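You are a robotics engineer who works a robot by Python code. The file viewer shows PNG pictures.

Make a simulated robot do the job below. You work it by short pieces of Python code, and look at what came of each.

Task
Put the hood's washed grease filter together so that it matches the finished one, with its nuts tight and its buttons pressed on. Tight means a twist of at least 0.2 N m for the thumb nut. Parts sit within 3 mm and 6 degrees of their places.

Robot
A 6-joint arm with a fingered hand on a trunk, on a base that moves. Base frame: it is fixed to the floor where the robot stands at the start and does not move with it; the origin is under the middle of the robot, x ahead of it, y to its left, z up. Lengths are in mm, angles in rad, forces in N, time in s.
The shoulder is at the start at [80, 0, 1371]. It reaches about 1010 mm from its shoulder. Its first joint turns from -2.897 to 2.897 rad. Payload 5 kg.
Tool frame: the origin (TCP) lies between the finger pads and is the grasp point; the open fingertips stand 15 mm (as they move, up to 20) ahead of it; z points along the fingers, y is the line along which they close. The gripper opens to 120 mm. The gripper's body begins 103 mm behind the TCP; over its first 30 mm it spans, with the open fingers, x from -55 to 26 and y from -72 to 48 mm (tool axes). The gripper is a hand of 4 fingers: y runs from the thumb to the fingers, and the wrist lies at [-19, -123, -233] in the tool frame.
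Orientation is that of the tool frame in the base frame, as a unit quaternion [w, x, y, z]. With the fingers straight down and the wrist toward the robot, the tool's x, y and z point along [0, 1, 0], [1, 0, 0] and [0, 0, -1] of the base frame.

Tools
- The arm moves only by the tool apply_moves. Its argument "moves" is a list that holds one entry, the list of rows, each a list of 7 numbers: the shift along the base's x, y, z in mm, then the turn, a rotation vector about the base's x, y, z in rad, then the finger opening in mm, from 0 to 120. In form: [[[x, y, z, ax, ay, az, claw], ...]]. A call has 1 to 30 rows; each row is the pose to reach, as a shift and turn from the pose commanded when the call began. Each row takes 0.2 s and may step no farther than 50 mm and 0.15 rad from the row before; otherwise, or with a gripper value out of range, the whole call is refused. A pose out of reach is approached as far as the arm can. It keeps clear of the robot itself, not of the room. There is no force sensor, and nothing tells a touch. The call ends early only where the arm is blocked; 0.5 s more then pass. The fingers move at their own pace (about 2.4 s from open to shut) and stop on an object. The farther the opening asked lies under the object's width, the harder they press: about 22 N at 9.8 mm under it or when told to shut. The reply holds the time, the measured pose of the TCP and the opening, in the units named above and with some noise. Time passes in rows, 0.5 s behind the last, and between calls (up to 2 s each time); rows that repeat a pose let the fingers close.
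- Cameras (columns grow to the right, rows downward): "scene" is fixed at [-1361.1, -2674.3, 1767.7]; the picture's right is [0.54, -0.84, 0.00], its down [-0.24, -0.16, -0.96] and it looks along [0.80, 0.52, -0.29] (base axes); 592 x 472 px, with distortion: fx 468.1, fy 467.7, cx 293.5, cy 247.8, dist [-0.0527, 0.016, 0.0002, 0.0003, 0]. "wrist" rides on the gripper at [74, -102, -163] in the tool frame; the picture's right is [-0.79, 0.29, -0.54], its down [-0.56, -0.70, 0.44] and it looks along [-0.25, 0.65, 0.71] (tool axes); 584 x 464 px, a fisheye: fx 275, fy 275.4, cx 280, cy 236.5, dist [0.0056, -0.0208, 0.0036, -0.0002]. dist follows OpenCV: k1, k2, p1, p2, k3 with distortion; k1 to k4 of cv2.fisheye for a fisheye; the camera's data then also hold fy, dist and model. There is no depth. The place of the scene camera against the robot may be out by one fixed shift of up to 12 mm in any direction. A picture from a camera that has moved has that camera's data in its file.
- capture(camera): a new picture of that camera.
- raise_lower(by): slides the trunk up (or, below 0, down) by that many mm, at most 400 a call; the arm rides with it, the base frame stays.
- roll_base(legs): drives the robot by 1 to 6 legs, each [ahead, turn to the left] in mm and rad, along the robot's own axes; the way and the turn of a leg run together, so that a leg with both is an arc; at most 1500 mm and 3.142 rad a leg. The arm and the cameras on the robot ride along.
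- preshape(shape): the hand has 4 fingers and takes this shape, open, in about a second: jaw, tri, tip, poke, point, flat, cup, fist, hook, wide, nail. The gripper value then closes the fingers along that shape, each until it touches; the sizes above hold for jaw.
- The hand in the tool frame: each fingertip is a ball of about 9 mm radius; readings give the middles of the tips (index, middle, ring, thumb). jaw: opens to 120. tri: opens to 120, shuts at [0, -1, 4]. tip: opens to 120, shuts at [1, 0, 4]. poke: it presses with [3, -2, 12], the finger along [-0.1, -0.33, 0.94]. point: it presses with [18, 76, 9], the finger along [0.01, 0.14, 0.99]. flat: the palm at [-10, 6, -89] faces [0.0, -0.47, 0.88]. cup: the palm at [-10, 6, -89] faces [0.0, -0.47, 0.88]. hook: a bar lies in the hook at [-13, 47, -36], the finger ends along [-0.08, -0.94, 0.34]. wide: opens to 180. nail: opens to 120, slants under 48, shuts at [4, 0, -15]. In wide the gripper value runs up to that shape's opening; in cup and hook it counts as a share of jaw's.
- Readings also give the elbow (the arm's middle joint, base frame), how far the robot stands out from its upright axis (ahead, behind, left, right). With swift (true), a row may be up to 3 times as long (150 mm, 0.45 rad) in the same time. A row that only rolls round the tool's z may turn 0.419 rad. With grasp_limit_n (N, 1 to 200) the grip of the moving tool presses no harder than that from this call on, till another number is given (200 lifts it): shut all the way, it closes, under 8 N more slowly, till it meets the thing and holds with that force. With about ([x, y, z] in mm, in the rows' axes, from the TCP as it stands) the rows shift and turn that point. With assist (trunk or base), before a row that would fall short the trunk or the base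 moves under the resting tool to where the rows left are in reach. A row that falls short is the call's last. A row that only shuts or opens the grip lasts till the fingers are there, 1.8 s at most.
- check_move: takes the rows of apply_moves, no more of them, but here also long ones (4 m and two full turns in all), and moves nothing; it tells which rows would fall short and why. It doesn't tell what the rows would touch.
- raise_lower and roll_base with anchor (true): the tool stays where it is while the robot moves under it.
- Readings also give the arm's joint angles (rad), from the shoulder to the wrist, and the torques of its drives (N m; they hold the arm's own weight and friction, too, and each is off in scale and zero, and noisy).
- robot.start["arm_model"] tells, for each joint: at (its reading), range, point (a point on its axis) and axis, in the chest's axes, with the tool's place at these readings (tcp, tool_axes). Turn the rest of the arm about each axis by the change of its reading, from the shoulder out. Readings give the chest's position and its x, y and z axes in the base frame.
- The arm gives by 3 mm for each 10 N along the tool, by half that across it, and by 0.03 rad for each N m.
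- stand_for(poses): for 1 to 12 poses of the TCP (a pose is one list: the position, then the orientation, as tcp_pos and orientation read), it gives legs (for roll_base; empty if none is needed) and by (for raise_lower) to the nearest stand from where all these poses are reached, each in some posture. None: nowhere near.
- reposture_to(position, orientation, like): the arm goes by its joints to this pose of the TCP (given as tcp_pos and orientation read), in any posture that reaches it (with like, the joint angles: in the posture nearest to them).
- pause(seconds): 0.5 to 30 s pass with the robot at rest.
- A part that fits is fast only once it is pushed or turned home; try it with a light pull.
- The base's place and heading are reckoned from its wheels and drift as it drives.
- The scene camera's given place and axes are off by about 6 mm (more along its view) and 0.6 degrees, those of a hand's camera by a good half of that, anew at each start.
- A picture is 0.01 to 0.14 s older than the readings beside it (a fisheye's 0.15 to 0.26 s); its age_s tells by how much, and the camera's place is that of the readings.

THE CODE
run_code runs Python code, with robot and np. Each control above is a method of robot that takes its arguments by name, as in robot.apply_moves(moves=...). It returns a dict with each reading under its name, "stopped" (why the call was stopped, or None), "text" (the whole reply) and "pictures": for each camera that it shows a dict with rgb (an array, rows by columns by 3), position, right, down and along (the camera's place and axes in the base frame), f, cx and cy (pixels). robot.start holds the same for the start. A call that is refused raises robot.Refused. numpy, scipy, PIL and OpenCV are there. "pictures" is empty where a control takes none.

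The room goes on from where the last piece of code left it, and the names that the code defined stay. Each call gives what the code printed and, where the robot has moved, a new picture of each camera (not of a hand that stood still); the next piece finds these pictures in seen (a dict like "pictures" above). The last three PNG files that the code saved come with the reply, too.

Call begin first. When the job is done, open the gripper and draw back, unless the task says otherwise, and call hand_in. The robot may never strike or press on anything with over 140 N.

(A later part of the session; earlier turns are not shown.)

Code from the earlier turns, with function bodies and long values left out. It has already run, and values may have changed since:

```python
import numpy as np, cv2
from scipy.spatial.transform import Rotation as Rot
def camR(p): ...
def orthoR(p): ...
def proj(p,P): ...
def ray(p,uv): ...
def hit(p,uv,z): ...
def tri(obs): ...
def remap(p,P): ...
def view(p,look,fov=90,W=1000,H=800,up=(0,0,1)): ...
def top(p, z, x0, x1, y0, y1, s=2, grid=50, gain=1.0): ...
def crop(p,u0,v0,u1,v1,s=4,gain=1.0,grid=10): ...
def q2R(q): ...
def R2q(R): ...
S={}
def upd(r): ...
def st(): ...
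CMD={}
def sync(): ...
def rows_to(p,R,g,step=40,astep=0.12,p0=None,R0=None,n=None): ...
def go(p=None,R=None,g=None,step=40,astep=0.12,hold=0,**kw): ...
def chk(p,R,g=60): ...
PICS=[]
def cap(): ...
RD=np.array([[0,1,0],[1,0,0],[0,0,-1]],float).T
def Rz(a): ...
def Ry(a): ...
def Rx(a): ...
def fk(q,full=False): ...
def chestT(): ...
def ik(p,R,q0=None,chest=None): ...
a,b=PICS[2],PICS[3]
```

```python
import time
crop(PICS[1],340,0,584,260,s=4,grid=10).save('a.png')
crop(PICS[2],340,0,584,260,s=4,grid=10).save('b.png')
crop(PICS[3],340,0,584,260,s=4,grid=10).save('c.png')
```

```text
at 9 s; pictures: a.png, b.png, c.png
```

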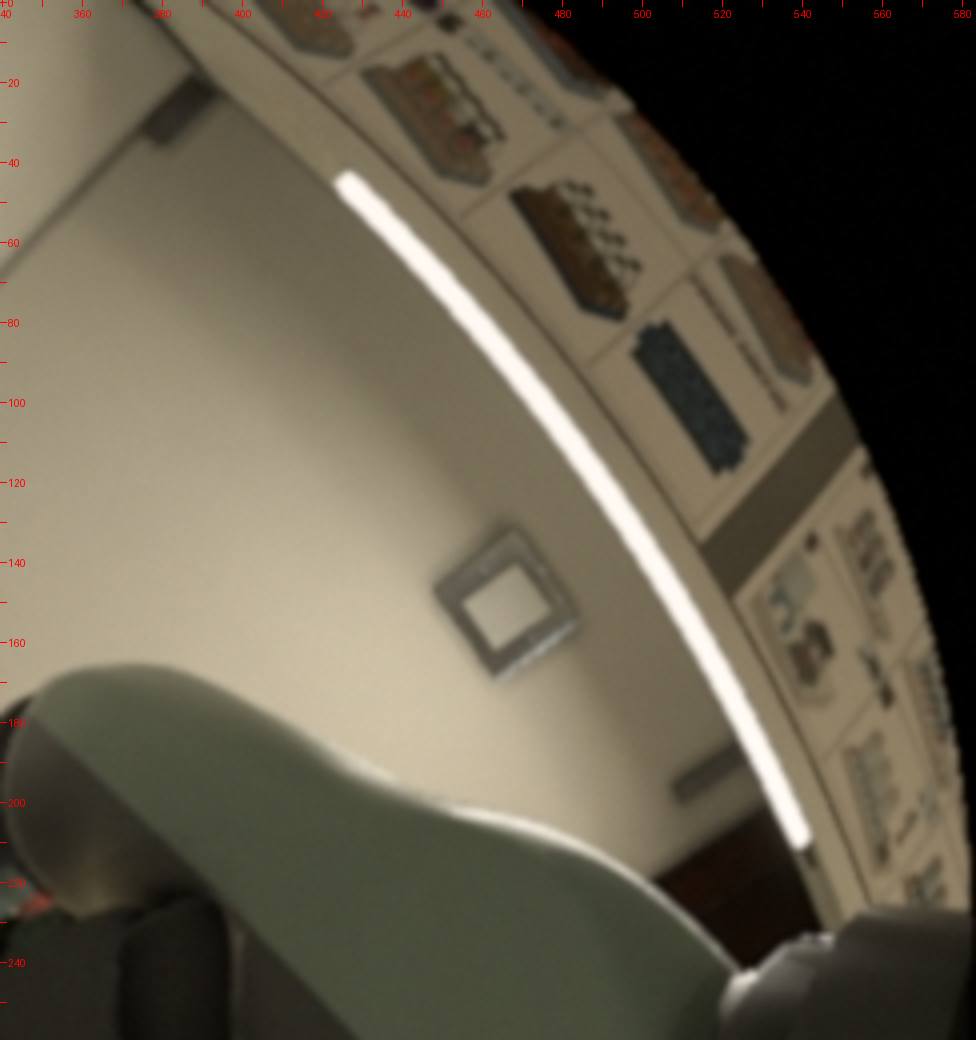

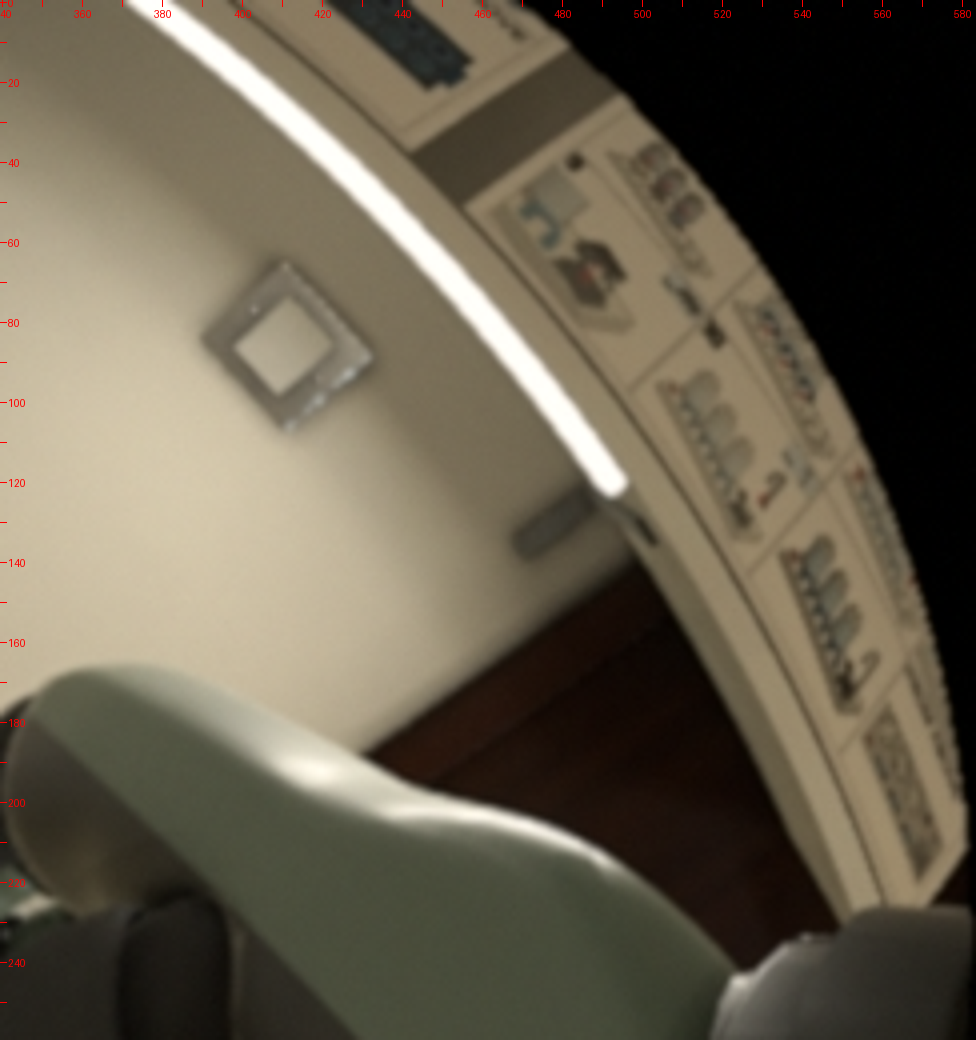

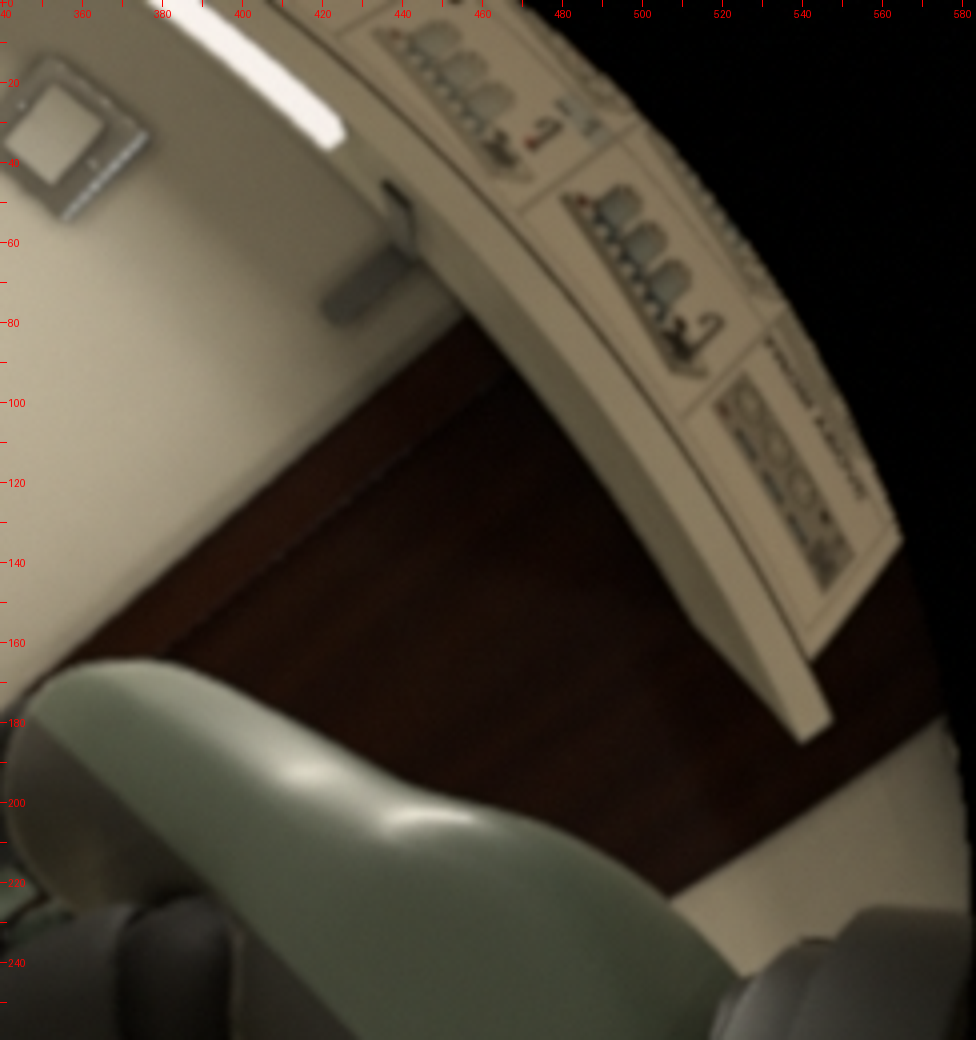

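```python
W=Rz(20.3)
for n,o in [('lightend',[(1,(540,210)),(2,(494,122)),(3,(424,35))]),('card1',[(1,(514,135.5)),(2,(442,38))]),('card2',[(1,(522.5,149)),(2,(455,51))]),('switch',[(1,(466,150.5)),(2,(410.5,85.5)),(3,(353,33))]),('bracket',[(1,(509,198)),(2,(470,137)),(3,(423,78))])]:
    X,e=tri([(PICS[i],u) for i,u in o]); print(n,W@X,e)
X,e=tri([(PICS[0],(513,128)),(PICS[1],(426,45))]); print(W@X,e)
```

```text
lightend [ 923.275   76.341 1391.325] [array([-0.2, -1.1]), array([1. , 2.2]), array([-0.9, -1.1])]
card1 [ 916.254  251.462 1418.716] [array([ 0.1, -0.1]), array([-0.2,  0.1])]
card2 [ 911.284  219.122 1418.965] [array([ 0.1, -0. ]), array([-0.1,  0. ])]
switch [1146.733  245.913 1289.084] [array([-0.2, -0.5]), array([0.9, 0.9]), array([-0.7, -0.3])]
bracket [1151.374   47.925 1329.404] [array([ 0.2, -0.5]), array([0.5, 0.5]), array([-0.8,  0.2])]
[ 915.357  506.237 1393.743] [array([-1.2,  1.3]), array([ 1.2, -1.6])]
at 9 s; pictures: none, as the robot has not moved
```

```python
r=go([520,-20,1150],RD); st()
r=upd(robot.roll_base(legs=[[0,-0.354],[150,0]])); print(r['text'])
```

```text
t 11.1 tcp [517.8, -20.7, 1150.0] q [0.0, 0.707, 0.707, 0.0] gap 119.5 J [0.124, 0.098, 0.0, 2.379, 0.077, -1.833, -0.08] base [3.8, 1.3, -0.001] chest [0.7, -0.0, 1541.9]
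time: 14.0
tcp_pos: [618.2, -249.6, 1152.9]
orientation: [0.003, 0.82, 0.572, 0.002]
finger_gap: 119.5
shape: jaw
fingertips: [[7.5, 67.9, 3.9], [-14.4, 68.9, 5.4], [-36.1, 68.7, -0.1], [0.9, -68.9, 1.8]]
joint angles: [0.127, 0.098, 0.0, 2.379, 0.08, -1.834, -0.082]
joint torques: [1.32, 11.81, 0.8, 6.37, 0.23, 0.91, 0.48]
elbow: [284.5, -118.0, 1137.3]
trunk travel left (down, up): [-820.0, 20.0]
robot x, y, heading: [141.9, -51.7, -0.355]
stands out: [608.0, 296.0, 338.0, 338.0]
chest position: [137.2, -50.2, 1541.2]
chest axes: [[0.938, -0.3467, 0.0024], [0.3467, 0.938, -0.0001], [-0.0022, 0.0009, 1.0]]
at 14 s; pictures: scene, wrist
```

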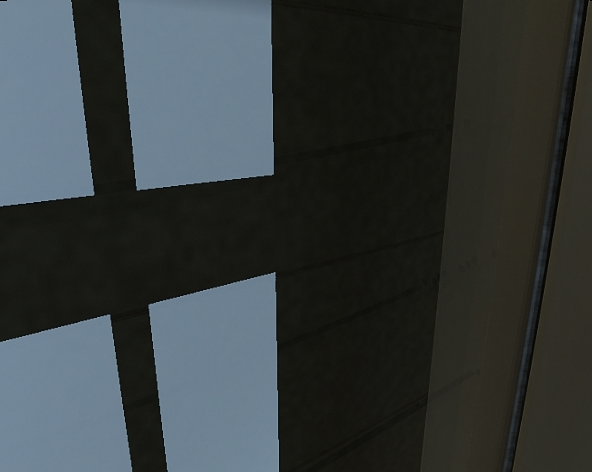

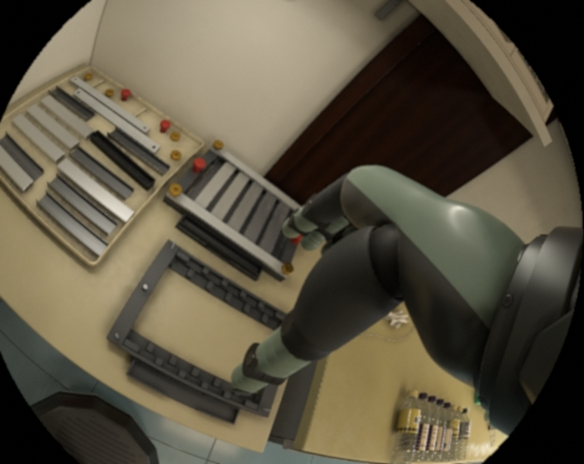

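```python
open('/workdir/h2.py','w').write('''
import pickle
try: S
except NameError: S={}
try: TW
except NameError: TW={'R':Rz(20.3),'t':np.zeros(3)}
try: CAL
except NameError: CAL={'dR':np.eye(3),'dt':np.zeros(3)}   # camera-frame correction
def upd(r):
    for k,v in r.items():
        if k not in('pictures','text'): S[k]=v
    S['text']=r.get('text')
    if r.get('stopped'): print('STOPPED',r['stopped'])
    return r
def pose(s=None):
    s=S if s is None else s
    return TW['R']@np.array(s['tcp_pos'],float)+TW['t'], TW['R']@q2R(s['orientation'])
def rvd(R): return np.degrees(Rot.from_matrix(R).as_rotvec())
def st(tag=''):
    p,R=pose()
    print(tag,'t',S['time'],'tcp',p.round(1),'err',(p-CMD['p']).round(1),'rerr',rvd(R@CMD['R'].T).round(1),'gap',S['finger_gap'],'J',np.round(S['joint angles'],2))
def sync():
    CMD['p'],CMD['R']=pose()
def rows_to(p,R,g,step=40,astep=0.12,n=None):
    d=np.asarray(p,float)-CMD['p']; rv=Rot.from_matrix(R@CMD['R'].T).as_rotvec()
    if n is None: n=int(max(1,np.ceil(np.linalg.norm(d)/step-1e-6),np.ceil(np.linalg.norm(rv)/astep-1e-6)))
    return [np.r_[d*i/n,rv*i/n,g] for i in range(1,n+1)]
def toodom(rows): return [[*map(float,TW['R'].T@r[:3]),*map(float,TW['R'].T@r[3:6]),float(r[6])] for r in rows]
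class Fail(Exception): pass
def send(rows,**kw):
    r=upd(robot.apply_moves(moves=[toodom(rows)],**kw))
    CMD['g']=float(rows[-1][6])
    if r['stopped'] or 'out of reach' in r['text'] or 'short by' in r['text']:
        print('!!!',r['text']); sync(); raise Fail()
    CMD['p']=CMD['p']+np.array(rows[-1][:3]); CMD['R']=Rot.from_rotvec(rows[-1][3:6]).as_matrix()@CMD['R']
    return r
def go(p=None,R=None,g=None,step=40,astep=0.12,hold=0,**kw):
    p=CMD['p'].copy() if p is None else np.asarray(p,float); R=CMD['R'].copy() if R is None else R
    g=CMD['g'] if g is None else g
    while True:
        rows=rows_to(p,R,g,step,astep)
        last=len(rows)+hold<=30
        if last: rows+= [rows[-1]]*hold
        else: rows=rows[:min(30,len(rows)-1)]
        r=send(rows,**kw)
        if last: return r
def rel(d,**kw): return go(CMD['p']+np.asarray(d,float),**kw)
def chk(p,R,g=60):
    r=robot.check_move(moves=[toodom(rows_to(p,R,g,n=1))]); return r['text']
def fixcam(p):
    raw=p['raw']; M=orthoR(raw)   # rows = camera axes in odom
    pos=np.asarray(raw['position'],float)+M.T@CAL['dt']; M=CAL['dR']@M
    T=p['T']; M=M@T['R'].T; p['position']=T['R']@pos+T['t']; p['right'],p['down'],p['along']=M
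    for k in ('f','fy','cx','cy'): p[k]=raw[k]+CAL.get(k,0)
    return p
def cap():
    r=robot.capture(camera='wrist'); p=dict(r['pictures']['wrist']); upd(r)
    p['raw']={k:v for k,v in p.items() if k!='rgb'}; p['T']={k:v.copy() for k,v in TW.items()}
    p['S']=dict(S); p['cmd']=(CMD['p'].copy(),CMD['R'].copy()); p['id']=len(PICS); fixcam(p); PICS.append(p); return p
RD=np.array([[0,1,0],[1,0,0],[0,0,-1]],float).T
def chestT():
    return TW['R']@np.array(S['chest position'],float)+TW['t'],TW['R']@np.array(S['chest axes'],float).T
''')
exec(open('/workdir/h2.py').read())
sync()
r=robot.capture(camera='wrist'); print(r['text'])
for i in range(6):
    r=upd(robot.pause(seconds=0.5)); print(S['tcp_pos'],S['orientation'],S['joint angles'],S['chest position'],S['joint torques'])
for i in range(4):
    p=cap(); print(p['position'],p['along'],p['right'],p['S']['tcp_pos'])
st()
top(p,830,500,1200,-350,700,s=1.1,grid=50).save('a.png')
```

```text
taken
[618.3, -250.4, 1151.3] [0.002, 0.82, 0.572, 0.002] [0.127, 0.099, 0.0, 2.379, 0.08, -1.833, -0.082] [139.1, -51.1, 1542.2] [-0.36, 11.27, 1.11, 6.49, 0.24, 1.09, 0.34]
[619.2, -250.7, 1151.5] [0.0, 0.82, 0.572, 0.0] [0.127, 0.098, 0.0, 2.379, 0.08, -1.833, -0.082] [140.4, -52.1, 1540.8] [0.2, 12.29, 0.24, 7.37, 0.2, 0.97, 0.42]
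[619.5, -250.8, 1151.4] [0.0, 0.82, 0.572, 0.0] [0.127, 0.098, 0.0, 2.379, 0.08, -1.833, -0.082] [140.7, -52.2, 1540.8] [0.49, 11.23, 1.03, 6.36, 0.23, 0.91, 0.48]
[619.6, -250.8, 1151.4] [0.0, 0.82, 0.572, 0.0] [0.127, 0.098, 0.0, 2.379, 0.08, -1.833, -0.082] [140.8, -52.3, 1540.8] [1.51, 10.92, 0.96, 6.35, 0.17, 0.88, 0.48]
[619.6, -250.8, 1151.4] [0.0, 0.82, 0.572, 0.0] [0.127, 0.098, 0.0, 2.379, 0.08, -1.833, -0.082] [140.8, -52.3, 1540.8] [0.76, 11.06, 0.66, 7.33, 0.21, 0.79, 0.41]
[619.6, -250.8, 1151.4] [0.0, 0.82, 0.572, 0.0] [0.127, 0.098, 0.0, 2.379, 0.08, -1.833, -0.082] [140.8, -52.3, 1540.8] [0.41, 11.87, 0.91, 6.06, 0.22, 0.88, 0.37]
[ 565.574   52.904 1314.4  ] [ 0.654 -0.252 -0.713] [ 0.288 -0.789  0.543] [619.6, -250.8, 1151.4]
[ 565.574   52.904 1314.4  ] [ 0.654 -0.252 -0.713] [ 0.288 -0.789  0.543] [619.6, -250.8, 1151.4]
[ 565.574   52.904 1314.4  ] [ 0.654 -0.252 -0.713] [ 0.288 -0.789  0.543] [619.6, -250.8, 1151.4]
[ 565.574   52.904 1314.4  ] [ 0.654 -0.252 -0.713] [ 0.288 -0.789  0.543] [619.6, -250.8, 1151.4]
 t 17.0 tcp [ 668.1  -20.3 1151.4] err [ 1.7 -0.6 -1.5] rerr [ 0.   0.4 -0. ] gap 119.5 J [ 0.13  0.1   0.    2.38  0.08 -1.83 -0.08]
at 17 s; pictures: scene, wrist, a.png
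```

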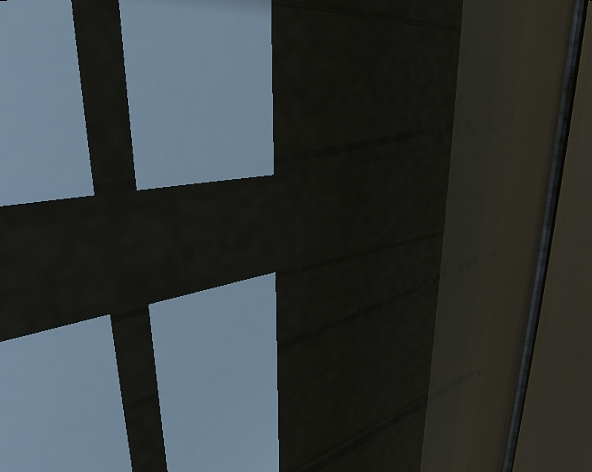

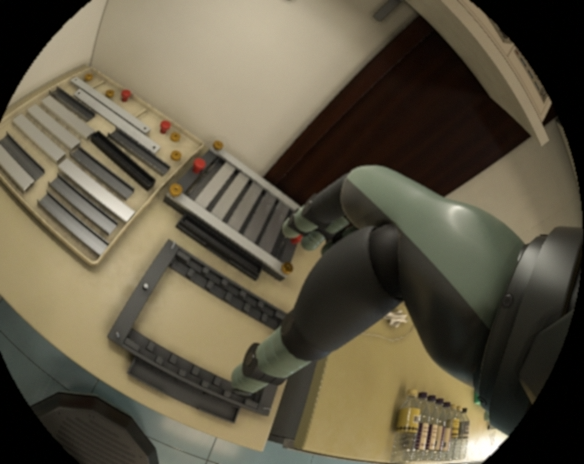

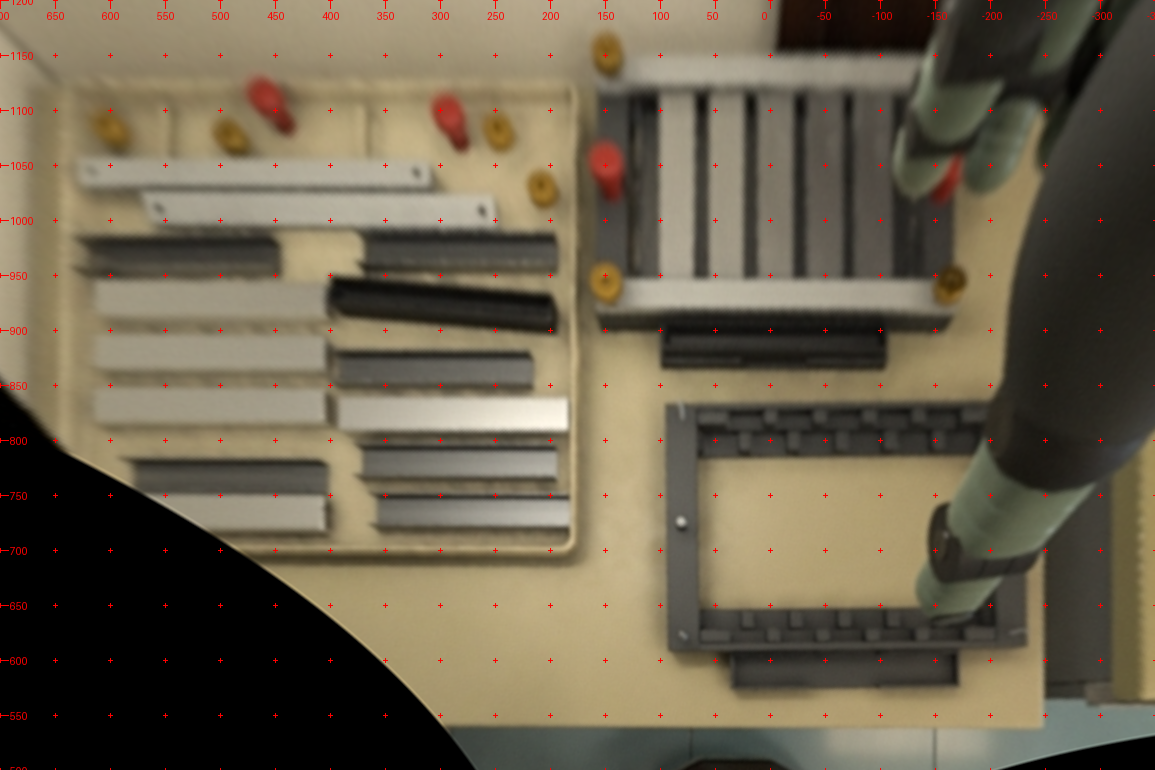

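```python
def reach(p,R,chest=None,q0=None):
    c=chestT() if chest is None else chest
    q,e,m=ik(p,R,q0=q0,chest=c); pts=fk(q,True)[2]
    return dict(q=q.round(2),err=round(e,1),margin=round(m,2),elbow=(c[1]@pts[2]+c[0]).round(0),wrist=(c[1]@pts[4]+c[0]).round(0))
print(chestT())
for cz in (1540,1440,1340):
  for P in ([700,-200,980],[850,-150,980],[950,-150,980],[620,-70,840],[620,80,860],[820,-220,860],[720,-70,840]):
    print(cz,P,reach(P,RD,chest=(np.array([150,0,cz]),np.eye(3))))
```

```text
(array([ 150.199,   -0.203, 1540.8  ]), array([[ 1., -0.,  0.],
       [ 0.,  1.,  0.],
       [-0.,  0.,  1.]]))
1540 [700, -200, 980] {'q': array([ 0.56,  0.09,  0.  ,  1.81,  0.34, -1.35, -0.54]), 'err': 0.0, 'margin': 0.66, 'elbow': array([ 295.,  -41., 1138.]), 'wrist': array([ 577., -219., 1213.])}
1540 [850, -150, 980] {'q': array([ 0.33,  0.37,  0.  ,  1.42,  0.21, -1.18, -0.35]), 'err': 0.0, 'margin': 0.82, 'elbow': array([ 405.,  -60., 1175.]), 'wrist': array([ 727., -169., 1213.])}
1540 [950, -150, 980] {'q': array([ 0.28,  0.66,  0.  ,  0.94,  0.2 , -0.98, -0.33]), 'err': 0.0, 'margin': 0.91, 'elbow': array([ 499.,  -76., 1242.]), 'wrist': array([ 827., -169., 1213.])}
1540 [620, -70, 840] {'q': array([ 0.32, -0.23,  0.  ,  1.73,  0.25, -0.9 , -0.42]), 'err': 0.0, 'margin': 0.83, 'elbow': array([ 178.,   17., 1135.]), 'wrist': array([ 497.,  -89., 1073.])}
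1540 [620, 80, 860] {'q': array([-0.22, -0.26,  0.  ,  1.81, -0.17, -0.93,  0.28]), 'err': 0.0, 'margin': 0.75, 'elbow': array([ 166.,  -15., 1136.]), 'wrist': array([ 497.,   61., 1093.])}
1540 [820, -220, 860] {'q': array([ 0.47,  0.4 ,  0.  ,  1.03,  0.37, -0.87, -0.63]), 'err': 0.0, 'margin': 0.99, 'elbow': array([ 403.,  -89., 1180.]), 'wrist': array([ 697., -239., 1093.])}
1540 [720, -70, 840] {'q': array([ 0.24,  0.01,  0.  ,  1.5 ,  0.18, -0.88, -0.31]), 'err': 0.0, 'margin': 1.06, 'elbow': array([ 270.,  -10., 1133.]), 'wrist': array([ 597.,  -89., 1073.])}
1440 [700, -200, 980] {'q': array([ 0.56,  0.18,  0.  ,  2.01,  0.33, -1.62, -0.45]), 'err': 0.0, 'margin': 0.39, 'elbow': array([ 324.,  -60., 1047.]), 'wrist': array([ 577., -219., 1213.])}
1440 [850, -150, 980] {'q': array([ 0.33,  0.44,  0.  ,  1.62,  0.2 , -1.44, -0.29]), 'err': 0.0, 'margin': 0.56, 'elbow': array([ 426.,  -67., 1087.]), 'wrist': array([ 727., -169., 1213.])}
1440 [950, -150, 980] {'q': array([ 0.28,  0.68,  0.  ,  1.2 ,  0.17, -1.26, -0.28]), 'err': 0.0, 'margin': 0.75, 'elbow': array([ 504.,  -78., 1147.]), 'wrist': array([ 827., -169., 1213.])}
1440 [620, -70, 840] {'q': array([ 0.32, -0.24,  0.  ,  2.03,  0.21, -1.18, -0.34]), 'err': 0.0, 'margin': 0.53, 'elbow': array([ 175.,   18., 1035.]), 'wrist': array([ 497.,  -89., 1073.])}
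1440 [620, 80, 860] {'q': array([-0.22, -0.25,  0.  ,  2.1 , -0.14, -1.22,  0.23]), 'err': 0.0, 'margin': 0.46, 'elbow': array([ 168.,  -14., 1036.]), 'wrist': array([ 497.,   61., 1093.])}
1440 [820, -220, 860] {'q': array([ 0.47,  0.37,  0.  ,  1.37,  0.3 , -1.16, -0.51]), 'err': 0.0, 'margin': 0.84, 'elbow': array([ 393.,  -84., 1075.]), 'wrist': array([ 697., -239., 1093.])}
1440 [720, -70, 840] {'q': array([ 0.24, -0.  ,  0.  ,  1.8 ,  0.15, -1.17, -0.25]), 'err': 0.0, 'margin': 0.76, 'elbow': array([ 267.,   -9., 1033.]), 'wrist': array([ 597.,  -89., 1073.])}
1340 [700, -200, 980] {'q': array([ 0.56,  0.34,  0.  ,  2.14,  0.35, -1.89, -0.35]), 'err': 0.0, 'margin': 0.11, 'elbow': array([375., -92., 969.]), 'wrist': array([ 577., -219., 1213.])}
1340 [850, -150, 980] {'q': array([ 0.33,  0.55,  0.  ,  1.75,  0.2 , -1.68, -0.24]), 'err': 0.0, 'margin': 0.32, 'elbow': array([ 464.,  -80., 1014.]), 'wrist': array([ 727., -169., 1213.])}
1340 [950, -150, 980] {'q': array([ 0.28,  0.76,  0.  ,  1.35,  0.17, -1.48, -0.24]), 'err': 0.0, 'margin': 0.52, 'elbow': array([ 527.,  -84., 1072.]), 'wrist': array([ 827., -169., 1213.])}
1340 [620, -70, 840] {'q': array([ 0.32, -0.17,  0.  ,  2.28,  0.19, -1.49, -0.28]), 'err': 0.0, 'margin': 0.29, 'elbow': array([201.,   9., 932.]), 'wrist': array([ 497.,  -89., 1073.])}
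1340 [620, 80, 860] {'q': array([-0.22, -0.16,  0.  ,  2.34, -0.13, -1.54,  0.18]), 'err': 0.0, 'margin': 0.23, 'elbow': array([203.,  -6., 932.]), 'wrist': array([ 497.,   61., 1093.])}
1340 [820, -220, 860] {'q': array([ 0.47,  0.42,  0.  ,  1.59,  0.28, -1.42, -0.43]), 'err': 0.0, 'margin': 0.58, 'elbow': array([409., -92., 984.]), 'wrist': array([ 697., -239., 1093.])}
1340 [720, -70, 840] {'q': array([ 0.24,  0.06,  0.  ,  2.03,  0.14, -1.46, -0.21]), 'err': 0.0, 'margin': 0.53, 'elbow': array([292., -15., 936.]), 'wrist': array([ 597.,  -89., 1073.])}
at 17 s; pictures: none, as the robot has not moved
```

```python
def settle(t=1.0): upd(robot.pause(seconds=t))
def look(p=None,R=None,g=None,**kw):
    go(p,R,g,**kw); settle(1.0); q=cap(); st('pic %d'%q['id']); return q
a=look([720,-220,980],RD)
b=look([880,-150,980],RD)
c=look([980,-150,980],RD)
top(a,835,560,880,-260,120,s=3,grid=20).save('a.png')
top(b,850,840,1160,-200,180,s=3,grid=20).save('b.png')
top(c,850,840,1160,-200,180,s=3,grid=20).save('c.png')
```

```text
pic 8 t 20.0 tcp [ 721.7 -220.7  978.3] err [ 1.7 -0.7 -1.7] rerr [0.1 0.5 0.1] gap 119.5 J [ 0.58  0.17  0.    1.71  0.34 -1.34 -0.56]
pic 9 t 23.1 tcp [ 881.1 -151.4  977.6] err [ 1.1 -1.4 -2.4] rerr [0.1 0.5 0.1] gap 119.6 J [ 0.31  0.46  0.    1.28  0.21 -1.13 -0.34]
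pic 10 t 25.4 tcp [ 984.  -150.   977.3] err [ 4.  -0.  -2.7] rerr [0.1 0.5 0.1] gap 119.6 J [ 0.26  0.81  0.    0.65  0.21 -0.85 -0.35]
at 25 s; pictures: scene, wrist, a.png, b.png, c.png
```

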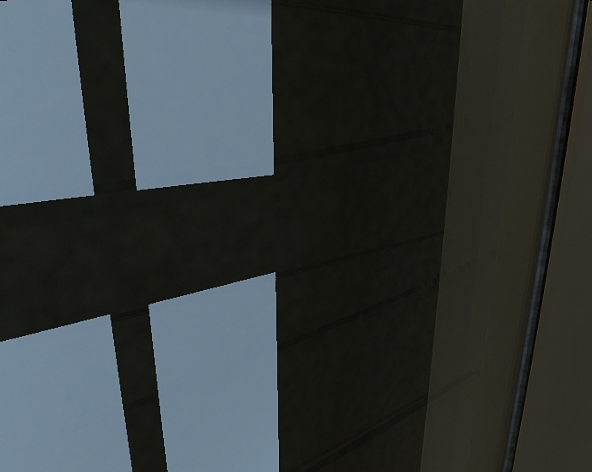

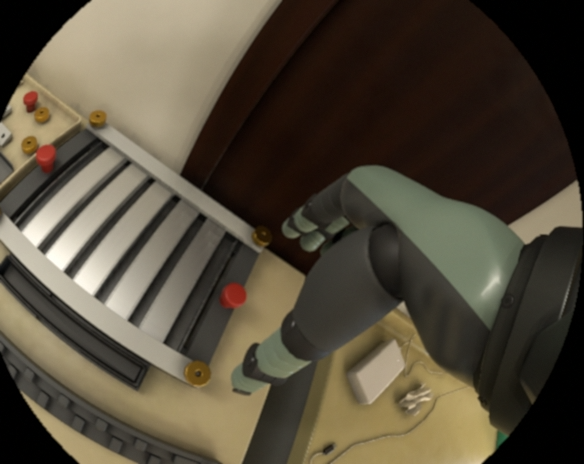

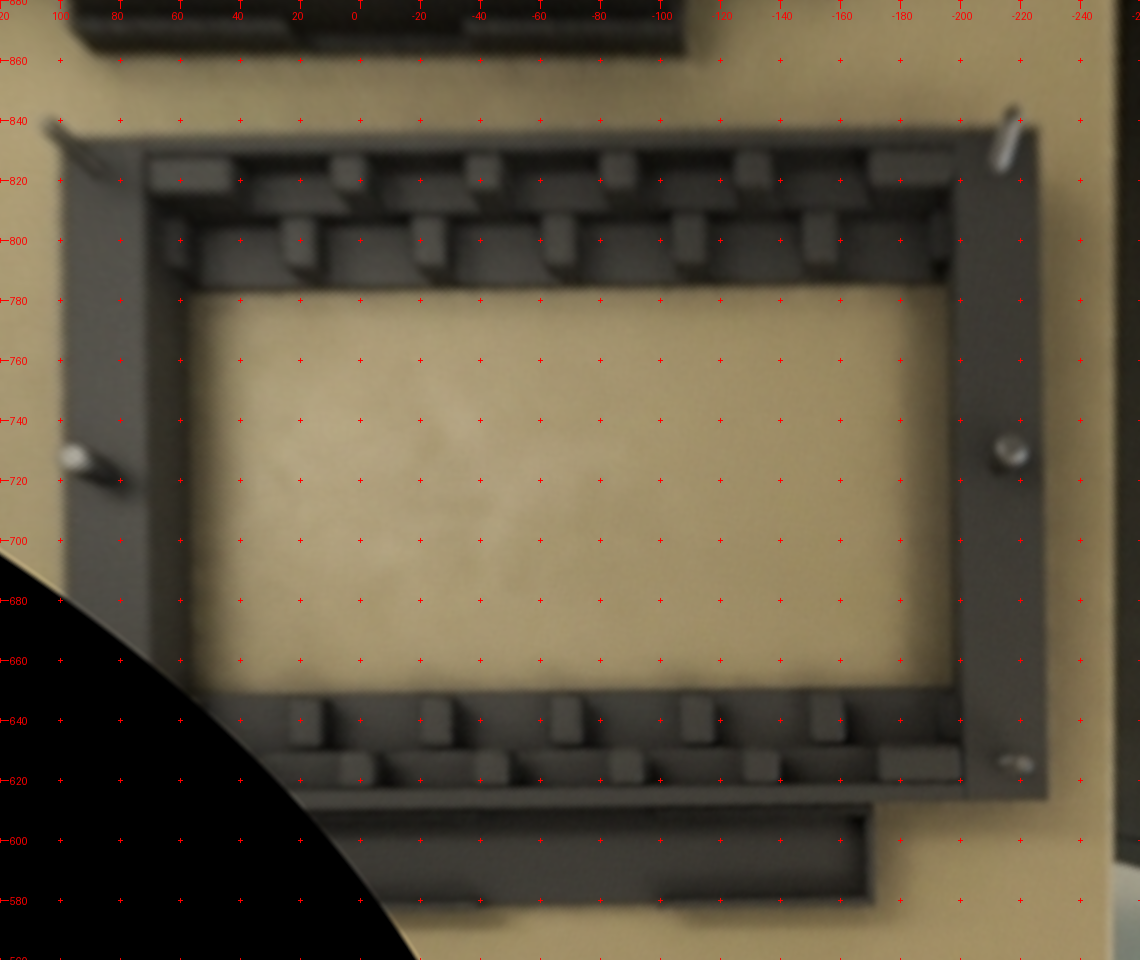

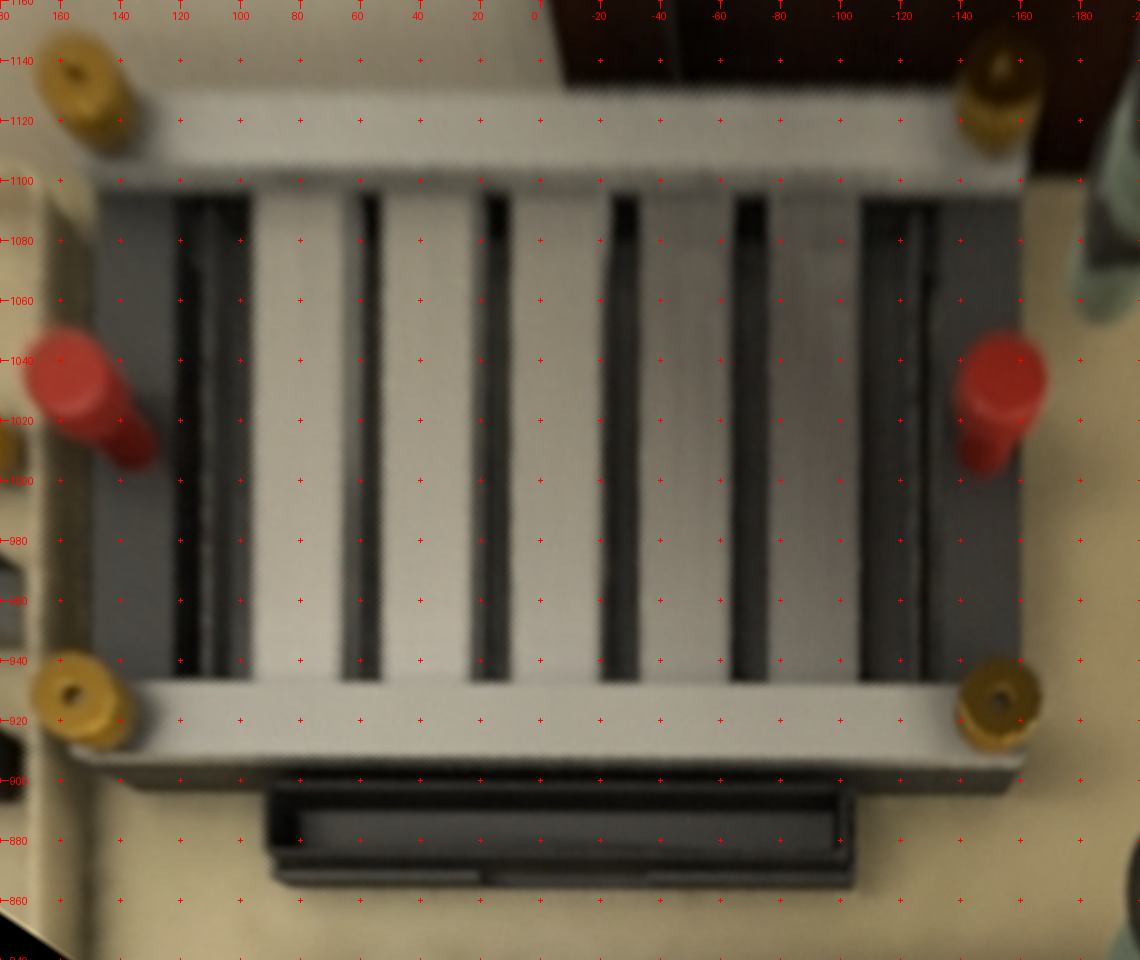

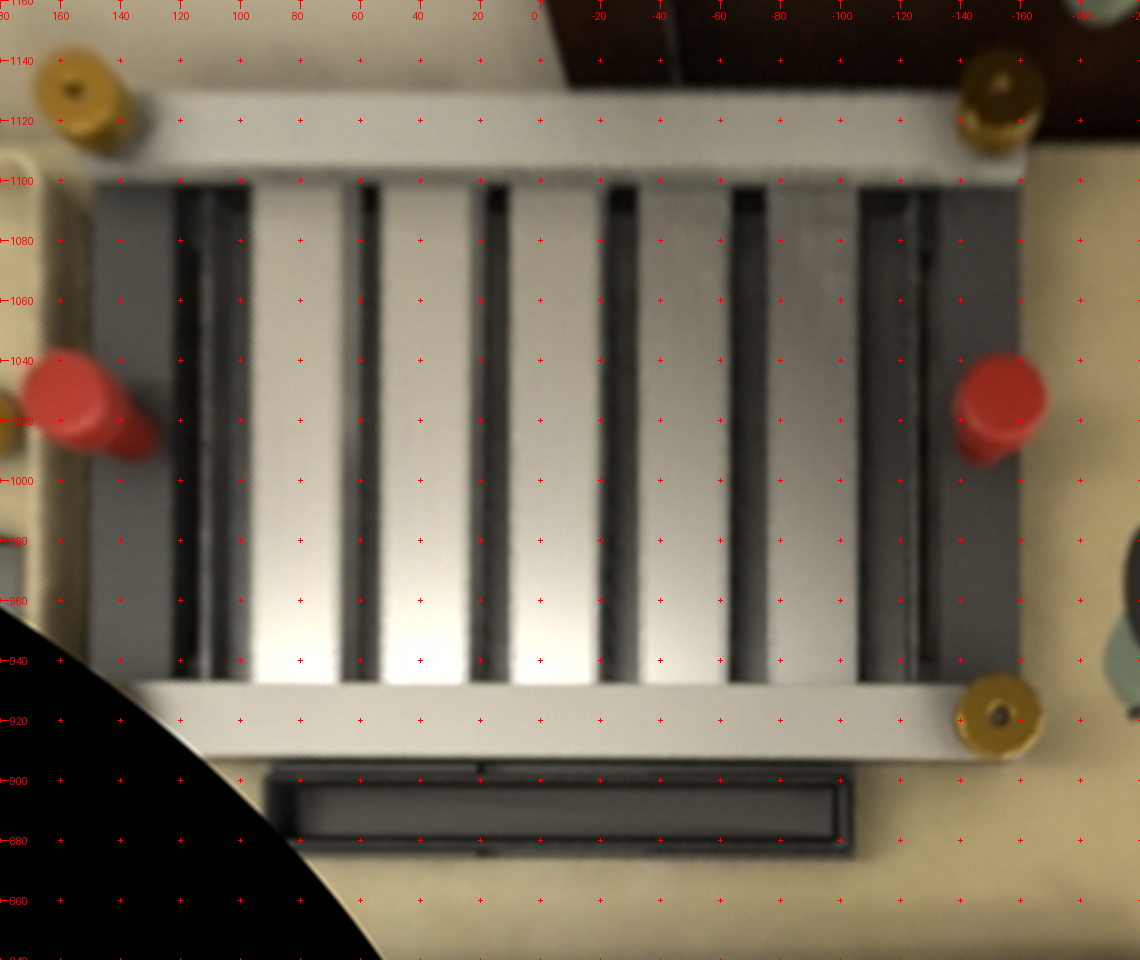

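```python
def RT(yaw=0,pitch=0,roll=0): return Rz(yaw)@Ry(pitch)@Rx(roll)@RD
for P,o in [([800,-150,980],(-45,0,0)),([720,-150,960],(-90,0,0)),([720,-70,840],(-90,0,0)),([720,-70,840],(90,0,0)),([720,-180,840],(90,0,0)),([720,40,840],(90,0,0)),([720,-180,840],(-90,0,0)),([720,40,840],(-90,0,0)),([800,-100,980],(45,0,0)),([830,-30,980],(90,0,0)),([750,-200,980],(0,20,0)),([800,-200,980],(0,0,-25)),([800,-100,980],(0,0,25))]:
    print(P,o,reach(P,RT(*o)))
```

```text
[800, -150, 980] (-45, 0, 0) {'q': array([ 0.16,  0.25,  0.  ,  1.6 , -0.37, -1.32,  0.62]), 'err': 0.0, 'margin': 0.69, 'elbow': array([ 366.,  -22., 1157.]), 'wrist': array([ 699.,  -77., 1213.])}
[720, -150, 960] (-90, 0, 0) {'q': array([ 0.06,  0.23,  0.  ,  1.57, -0.65, -1.72,  1.39]), 'err': 0.0, 'margin': 0.29, 'elbow': array([ 361.,   -7., 1154.]), 'wrist': array([ 701.,  -27., 1193.])}
[720, -70, 840] (-90, 0, 0) {'q': array([-0.11,  0.26,  0.  ,  1.17, -0.64, -1.53,  1.74]), 'err': 0.0, 'margin': 0.48, 'elbow': array([ 371.,   16., 1158.]), 'wrist': array([ 701.,   53., 1073.])}
[720, -70, 840] (90, 0, 0) {'q': array([ 0.36,  0.5 ,  0.  ,  0.8 ,  0.6 , -1.56, -2.02]), 'err': 0.0, 'margin': 0.45, 'elbow': array([ 443.,  -80., 1202.]), 'wrist': array([ 739., -193., 1073.])}
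[720, -180, 840] (90, 0, 0) {'q': array([ 0.54,  0.81,  0.  ,  0.21,  0.55, -1.4 , -2.31]), 'err': 3.5, 'margin': 0.17, 'elbow': array([ 506., -164., 1288.]), 'wrist': array([ 736., -301., 1075.])}
[720, 40, 840] (90, 0, 0) {'q': array([ 0.16,  0.39,  0.  ,  0.97,  0.64, -1.5 , -1.82]), 'err': 0.0, 'margin': 0.5, 'elbow': array([ 419.,  -30., 1180.]), 'wrist': array([ 739.,  -83., 1073.])}
[720, -180, 840] (-90, 0, 0) {'q': array([ 0.12,  0.26,  0.  ,  1.17, -0.65, -1.39,  1.56]), 'err': 0.0, 'margin': 0.62, 'elbow': array([ 372.,  -17., 1158.]), 'wrist': array([ 701.,  -57., 1073.])}
[720, 40, 840] (-90, 0, 0) {'q': array([-0.33,  0.33,  0.  ,  1.07, -0.61, -1.63,  1.94]), 'err': 0.0, 'margin': 0.38, 'elbow': array([ 390.,   56., 1169.]), 'wrist': array([ 701.,  163., 1073.])}
[800, -100, 980] (45, 0, 0) {'q': array([ 0.38,  0.4 ,  0.  ,  1.37,  0.59, -1.5 , -1.13]), 'err': 0.0, 'margin': 0.5, 'elbow': array([ 411.,  -73., 1182.]), 'wrist': array([ 727., -201., 1213.])}
[830, -30, 980] (90, 0, 0) {'q': array([ 0.24,  0.73,  0.  ,  0.81,  0.63, -1.69, -1.79]), 'err': 0.0, 'margin': 0.32, 'elbow': array([ 521.,  -72., 1263.]), 'wrist': array([ 849., -153., 1213.])}
[750, -200, 980] (0, 20, 0) {'q': array([ 0.43,  0.4 ,  0.  ,  1.46,  0.12, -1.59, -0.41]), 'err': 0.0, 'margin': 0.42, 'elbow': array([ 407.,  -80., 1182.]), 'wrist': array([ 714., -219., 1241.])}
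[800, -200, 980] (0, 0, -25) {'q': array([ 0.26,  0.21,  0.  ,  1.61, -0.19, -1.09, -0.39]), 'err': 0.0, 'margin': 0.92, 'elbow': array([ 350.,  -32., 1152.]), 'wrist': array([ 677., -119., 1199.])}
[800, -100, 980] (0, 0, 25) {'q': array([ 0.45,  0.29,  0.  ,  1.45,  0.63, -1.3 , -0.33]), 'err': 0.0, 'margin': 0.7, 'elbow': array([ 370.,  -67., 1163.]), 'wrist': array([ 677., -216., 1183.])}
at 25 s; pictures: none, as the robot has not moved
```

```python
go([880,-100,1080],RD)
print(reach([640,250,1130],RT(70,0,0)))
a=look([640,250,1130],RT(70,0,0))
top(a,0,-700,900,-400,900,s=0.6,grid=100).save('a.png')
```

```text
{'q': array([-0.32,  0.24,  0.  ,  2.1 ,  0.52, -1.86, -0.63]), 'err': 0.0, 'margin': 0.15, 'elbow': array([ 358.,   43., 1155.]), 'wrist': array([ 616.,  128., 1363.])}
pic 11 t 31.2 tcp [ 642.6  248.  1127.8] err [ 2.6 -2.  -2.2] rerr [-0.3  0.3 -0. ] gap 119.6 J [-0.31  0.25  0.    2.08  0.51 -1.86 -0.64]
at 31 s; pictures: scene, wrist, a.png
```

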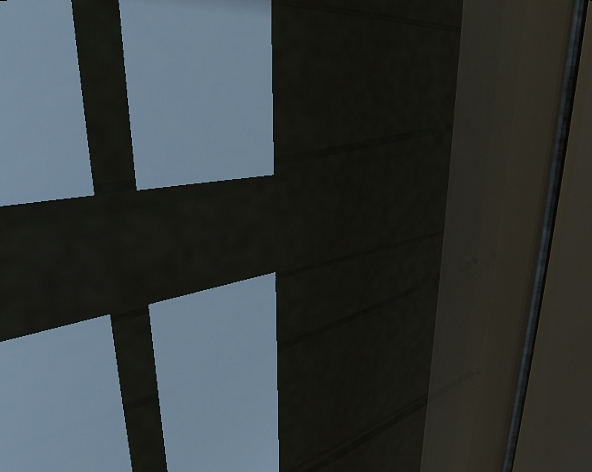

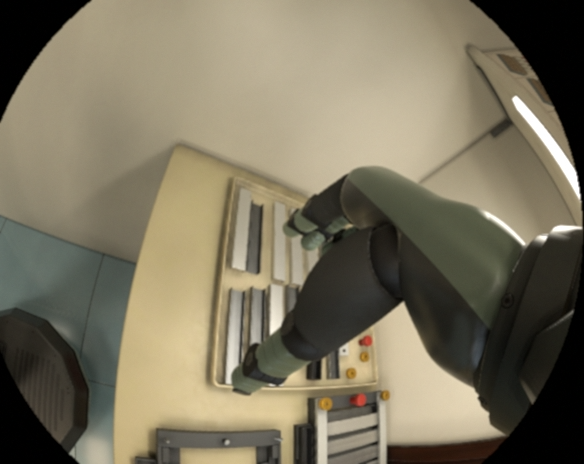

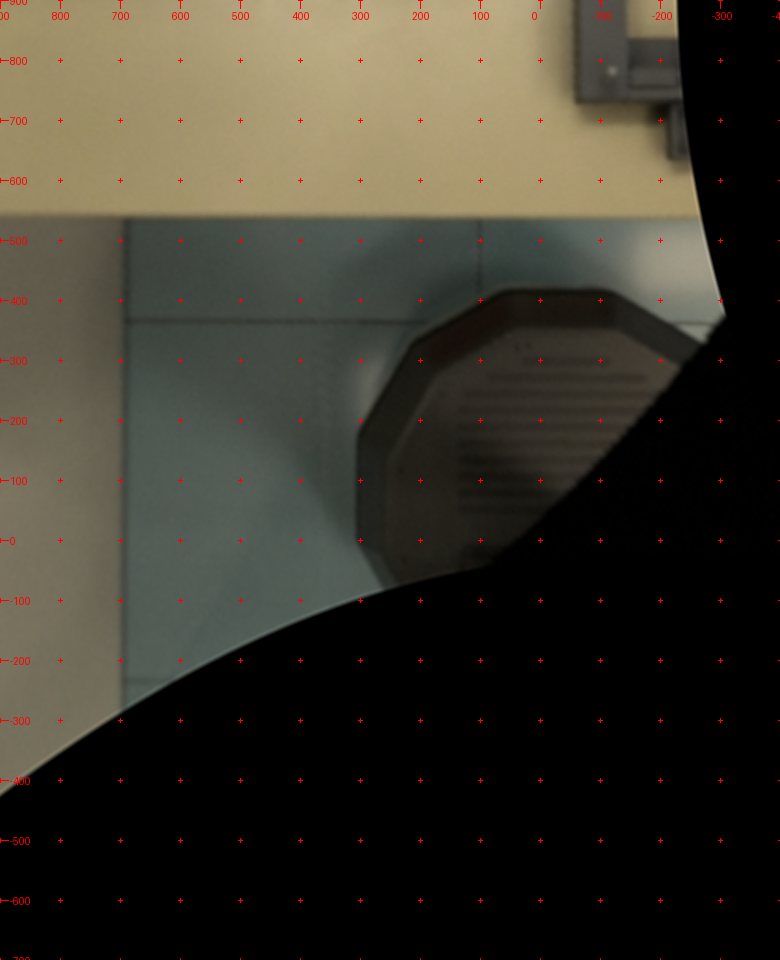

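```python
go([660,100,1150],RD); st()
r=upd(robot.roll_base(legs=[[0,-1.2],[-280,0],[0,1.2],[160,0]])); print(r['text'])
settle(2); sync(); print(chestT()); 
a=cap(); st()
top(a,830,500,1200,-350,700,s=1.1,grid=50).save('a.png')
```

```text
t 33.8 tcp [ 660.5   97.7 1149.2] err [ 0.5 -2.3 -0.8] rerr [ 0.   0.4 -0.2] gap 119.6 J [-0.25  0.1   0.    2.37 -0.16 -1.85  0.16]
time: 44.7
tcp_pos: [801.9, 102.3, 1150.3]
orientation: [-0.003, 0.816, 0.577, -0.004]
finger_gap: 119.6
shape: jaw
fingertips: [[7.5, 67.9, 3.9], [-14.4, 68.9, 5.4], [-36.1, 68.7, -0.1], [0.4, -70.3, 1.8]]
joint angles: [-0.251, 0.101, 0.0, 2.374, -0.155, -1.85, 0.159]
joint torques: [0.97, 11.55, 0.54, 6.37, -0.17, 0.9, 0.3]
elbow: [442.4, 146.4, 1137.7]
trunk travel left (down, up): [-820.0, 20.0]
robot x, y, heading: [290.4, 175.8, -0.339]
stands out: [603.0, 296.0, 338.0, 338.0]
chest position: [287.0, 178.8, 1542.0]
chest axes: [[0.9432, -0.3321, 0.0007], [0.3321, 0.9432, 0.0], [-0.0007, 0.0003, 1.0]]
(array([ 208.176,  265.622, 1541.2  ]), array([[ 1.   , -0.016,  0.   ],
       [ 0.016,  1.   ,  0.   ],
       [-0.   ,  0.   ,  1.   ]]))
 t 46.7 tcp [ 717.8  374.2 1149.5] err [0. 0. 0.] rerr [0. 0. 0.] gap 119.6 J [-0.25  0.1   0.    2.37 -0.16 -1.85  0.16]
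at 47 s; pictures: scene, wrist, a.png
```

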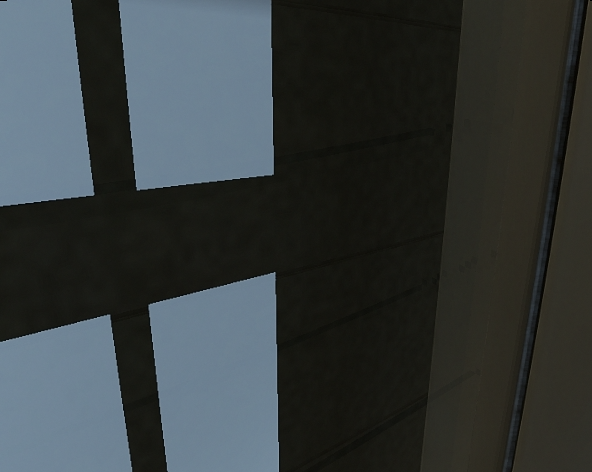

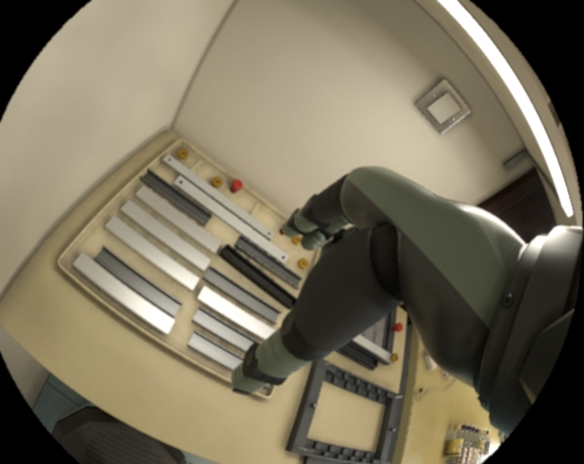

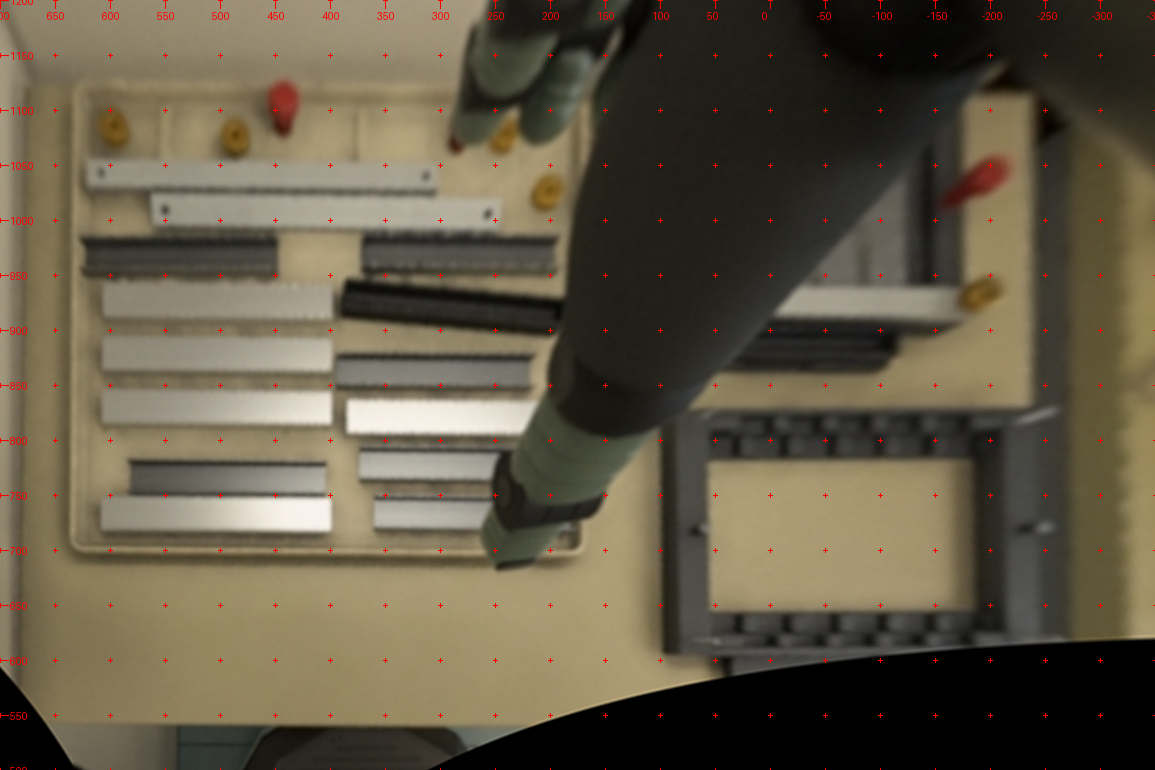

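```python
go([740,330,1100],RD)
r=upd(robot.raise_lower(by=-110)); settle(1); sync(); st()
print(chestT()[0])
views=[([850,380,970],(0,0,0)),([980,380,960],(0,0,0)),([980,200,960],(0,0,0)),([850,150,960],(0,0,0)),([900,250,980],(40,0,0)),([850,350,980],(80,0,0)),([850,300,980],(-45,0,0)),([800,300,960],(-90,0,0)),([850,250,980],(0,20,0)),([900,250,980],(0,-20,0)),([900,200,990],(0,0,-25)),([900,300,980],(0,0,25))]
for P,o in views: print(P,o,reach(P,RT(*o)))
```

```text
t 50.5 tcp [739.  325.8 988.1] err [0. 0. 0.] rerr [0. 0. 0.] gap 119.6 J [-0.1   0.03  0.    2.27 -0.07 -1.65  0.09]
[ 208.76   265.198 1432.4  ]
[850, 380, 970] (0, 0, 0) {'q': array([-0.2 ,  0.26,  0.  ,  1.89, -0.13, -1.52,  0.18]), 'err': 0.0, 'margin': 0.49, 'elbow': array([ 428.,  296., 1049.]), 'wrist': array([ 727.,  361., 1203.])}
[980, 380, 960] (0, 0, 0) {'q': array([-0.15,  0.55,  0.  ,  1.39, -0.1 , -1.31,  0.16]), 'err': 0.0, 'margin': 0.7, 'elbow': array([ 531.,  306., 1105.]), 'wrist': array([ 857.,  361., 1193.])}
[980, 200, 960] (0, 0, 0) {'q': array([ 0.17,  0.55,  0.  ,  1.4 ,  0.09, -1.31, -0.14]), 'err': 0.0, 'margin': 0.7, 'elbow': array([ 530.,  230., 1105.]), 'wrist': array([ 857.,  181., 1193.])}
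[850, 150, 960] (0, 0, 0) {'q': array([ 0.32,  0.27,  0.  ,  1.84,  0.18, -1.49, -0.26]), 'err': 0.0, 'margin': 0.52, 'elbow': array([ 430.,  223., 1051.]), 'wrist': array([ 727.,  131., 1193.])}
[900, 250, 980] (40, 0, 0) {'q': array([ 0.22,  0.48,  0.  ,  1.58,  0.49, -1.61, -0.77]), 'err': 0.0, 'margin': 0.39, 'elbow': array([ 506.,  221., 1089.]), 'wrist': array([ 818.,  156., 1213.])}
[850, 350, 980] (80, 0, 0) {'q': array([ 0.09,  0.53,  0.  ,  1.5 ,  0.68, -1.87, -1.21]), 'err': 0.0, 'margin': 0.14, 'elbow': array([ 526.,  249., 1100.]), 'wrist': array([ 848.,  226., 1213.])}
[850, 300, 980] (-45, 0, 0) {'q': array([-0.21,  0.33,  0.  ,  1.82, -0.55, -1.74,  0.81]), 'err': 0.0, 'margin': 0.26, 'elbow': array([ 452.,  304., 1059.]), 'wrist': array([ 749.,  373., 1213.])}
[800, 300, 960] (-90, 0, 0) {'q': array([-0.28,  0.36,  0.  ,  1.63, -0.73, -2.01,  1.52]), 'err': 33.4, 'margin': 0.0, 'elbow': array([ 462.,  320., 1066.]), 'wrist': array([ 772.,  416., 1171.])}
[850, 250, 980] (0, 20, 0) {'q': array([ 0.08,  0.47,  0.  ,  1.67,  0.02, -1.85, -0.06]), 'err': 0.0, 'margin': 0.16, 'elbow': array([ 509.,  251., 1088.]), 'wrist': array([ 814.,  231., 1241.])}
[900, 250, 980] (0, -20, 0) {'q': array([ 0.1 ,  0.15,  0.  ,  1.9 ,  0.08, -1.06, -0.09]), 'err': 0.0, 'margin': 0.67, 'elbow': array([ 386.,  258., 1035.]), 'wrist': array([ 705.,  231., 1157.])}
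[900, 200, 990] (0, 0, -25) {'q': array([-0.01,  0.36,  0.  ,  1.76, -0.37, -1.44, -0.2 ]), 'err': 0.0, 'margin': 0.56, 'elbow': array([ 467.,  272., 1065.]), 'wrist': array([ 777.,  281., 1209.])}
[900, 300, 980] (0, 0, 25) {'q': array([ 0.18,  0.35,  0.  ,  1.7 ,  0.45, -1.42,  0.06]), 'err': 0.0, 'margin': 0.59, 'elbow': array([ 461.,  237., 1063.]), 'wrist': array([ 777.,  184., 1183.])}
at 50 s; pictures: scene, wrist
```

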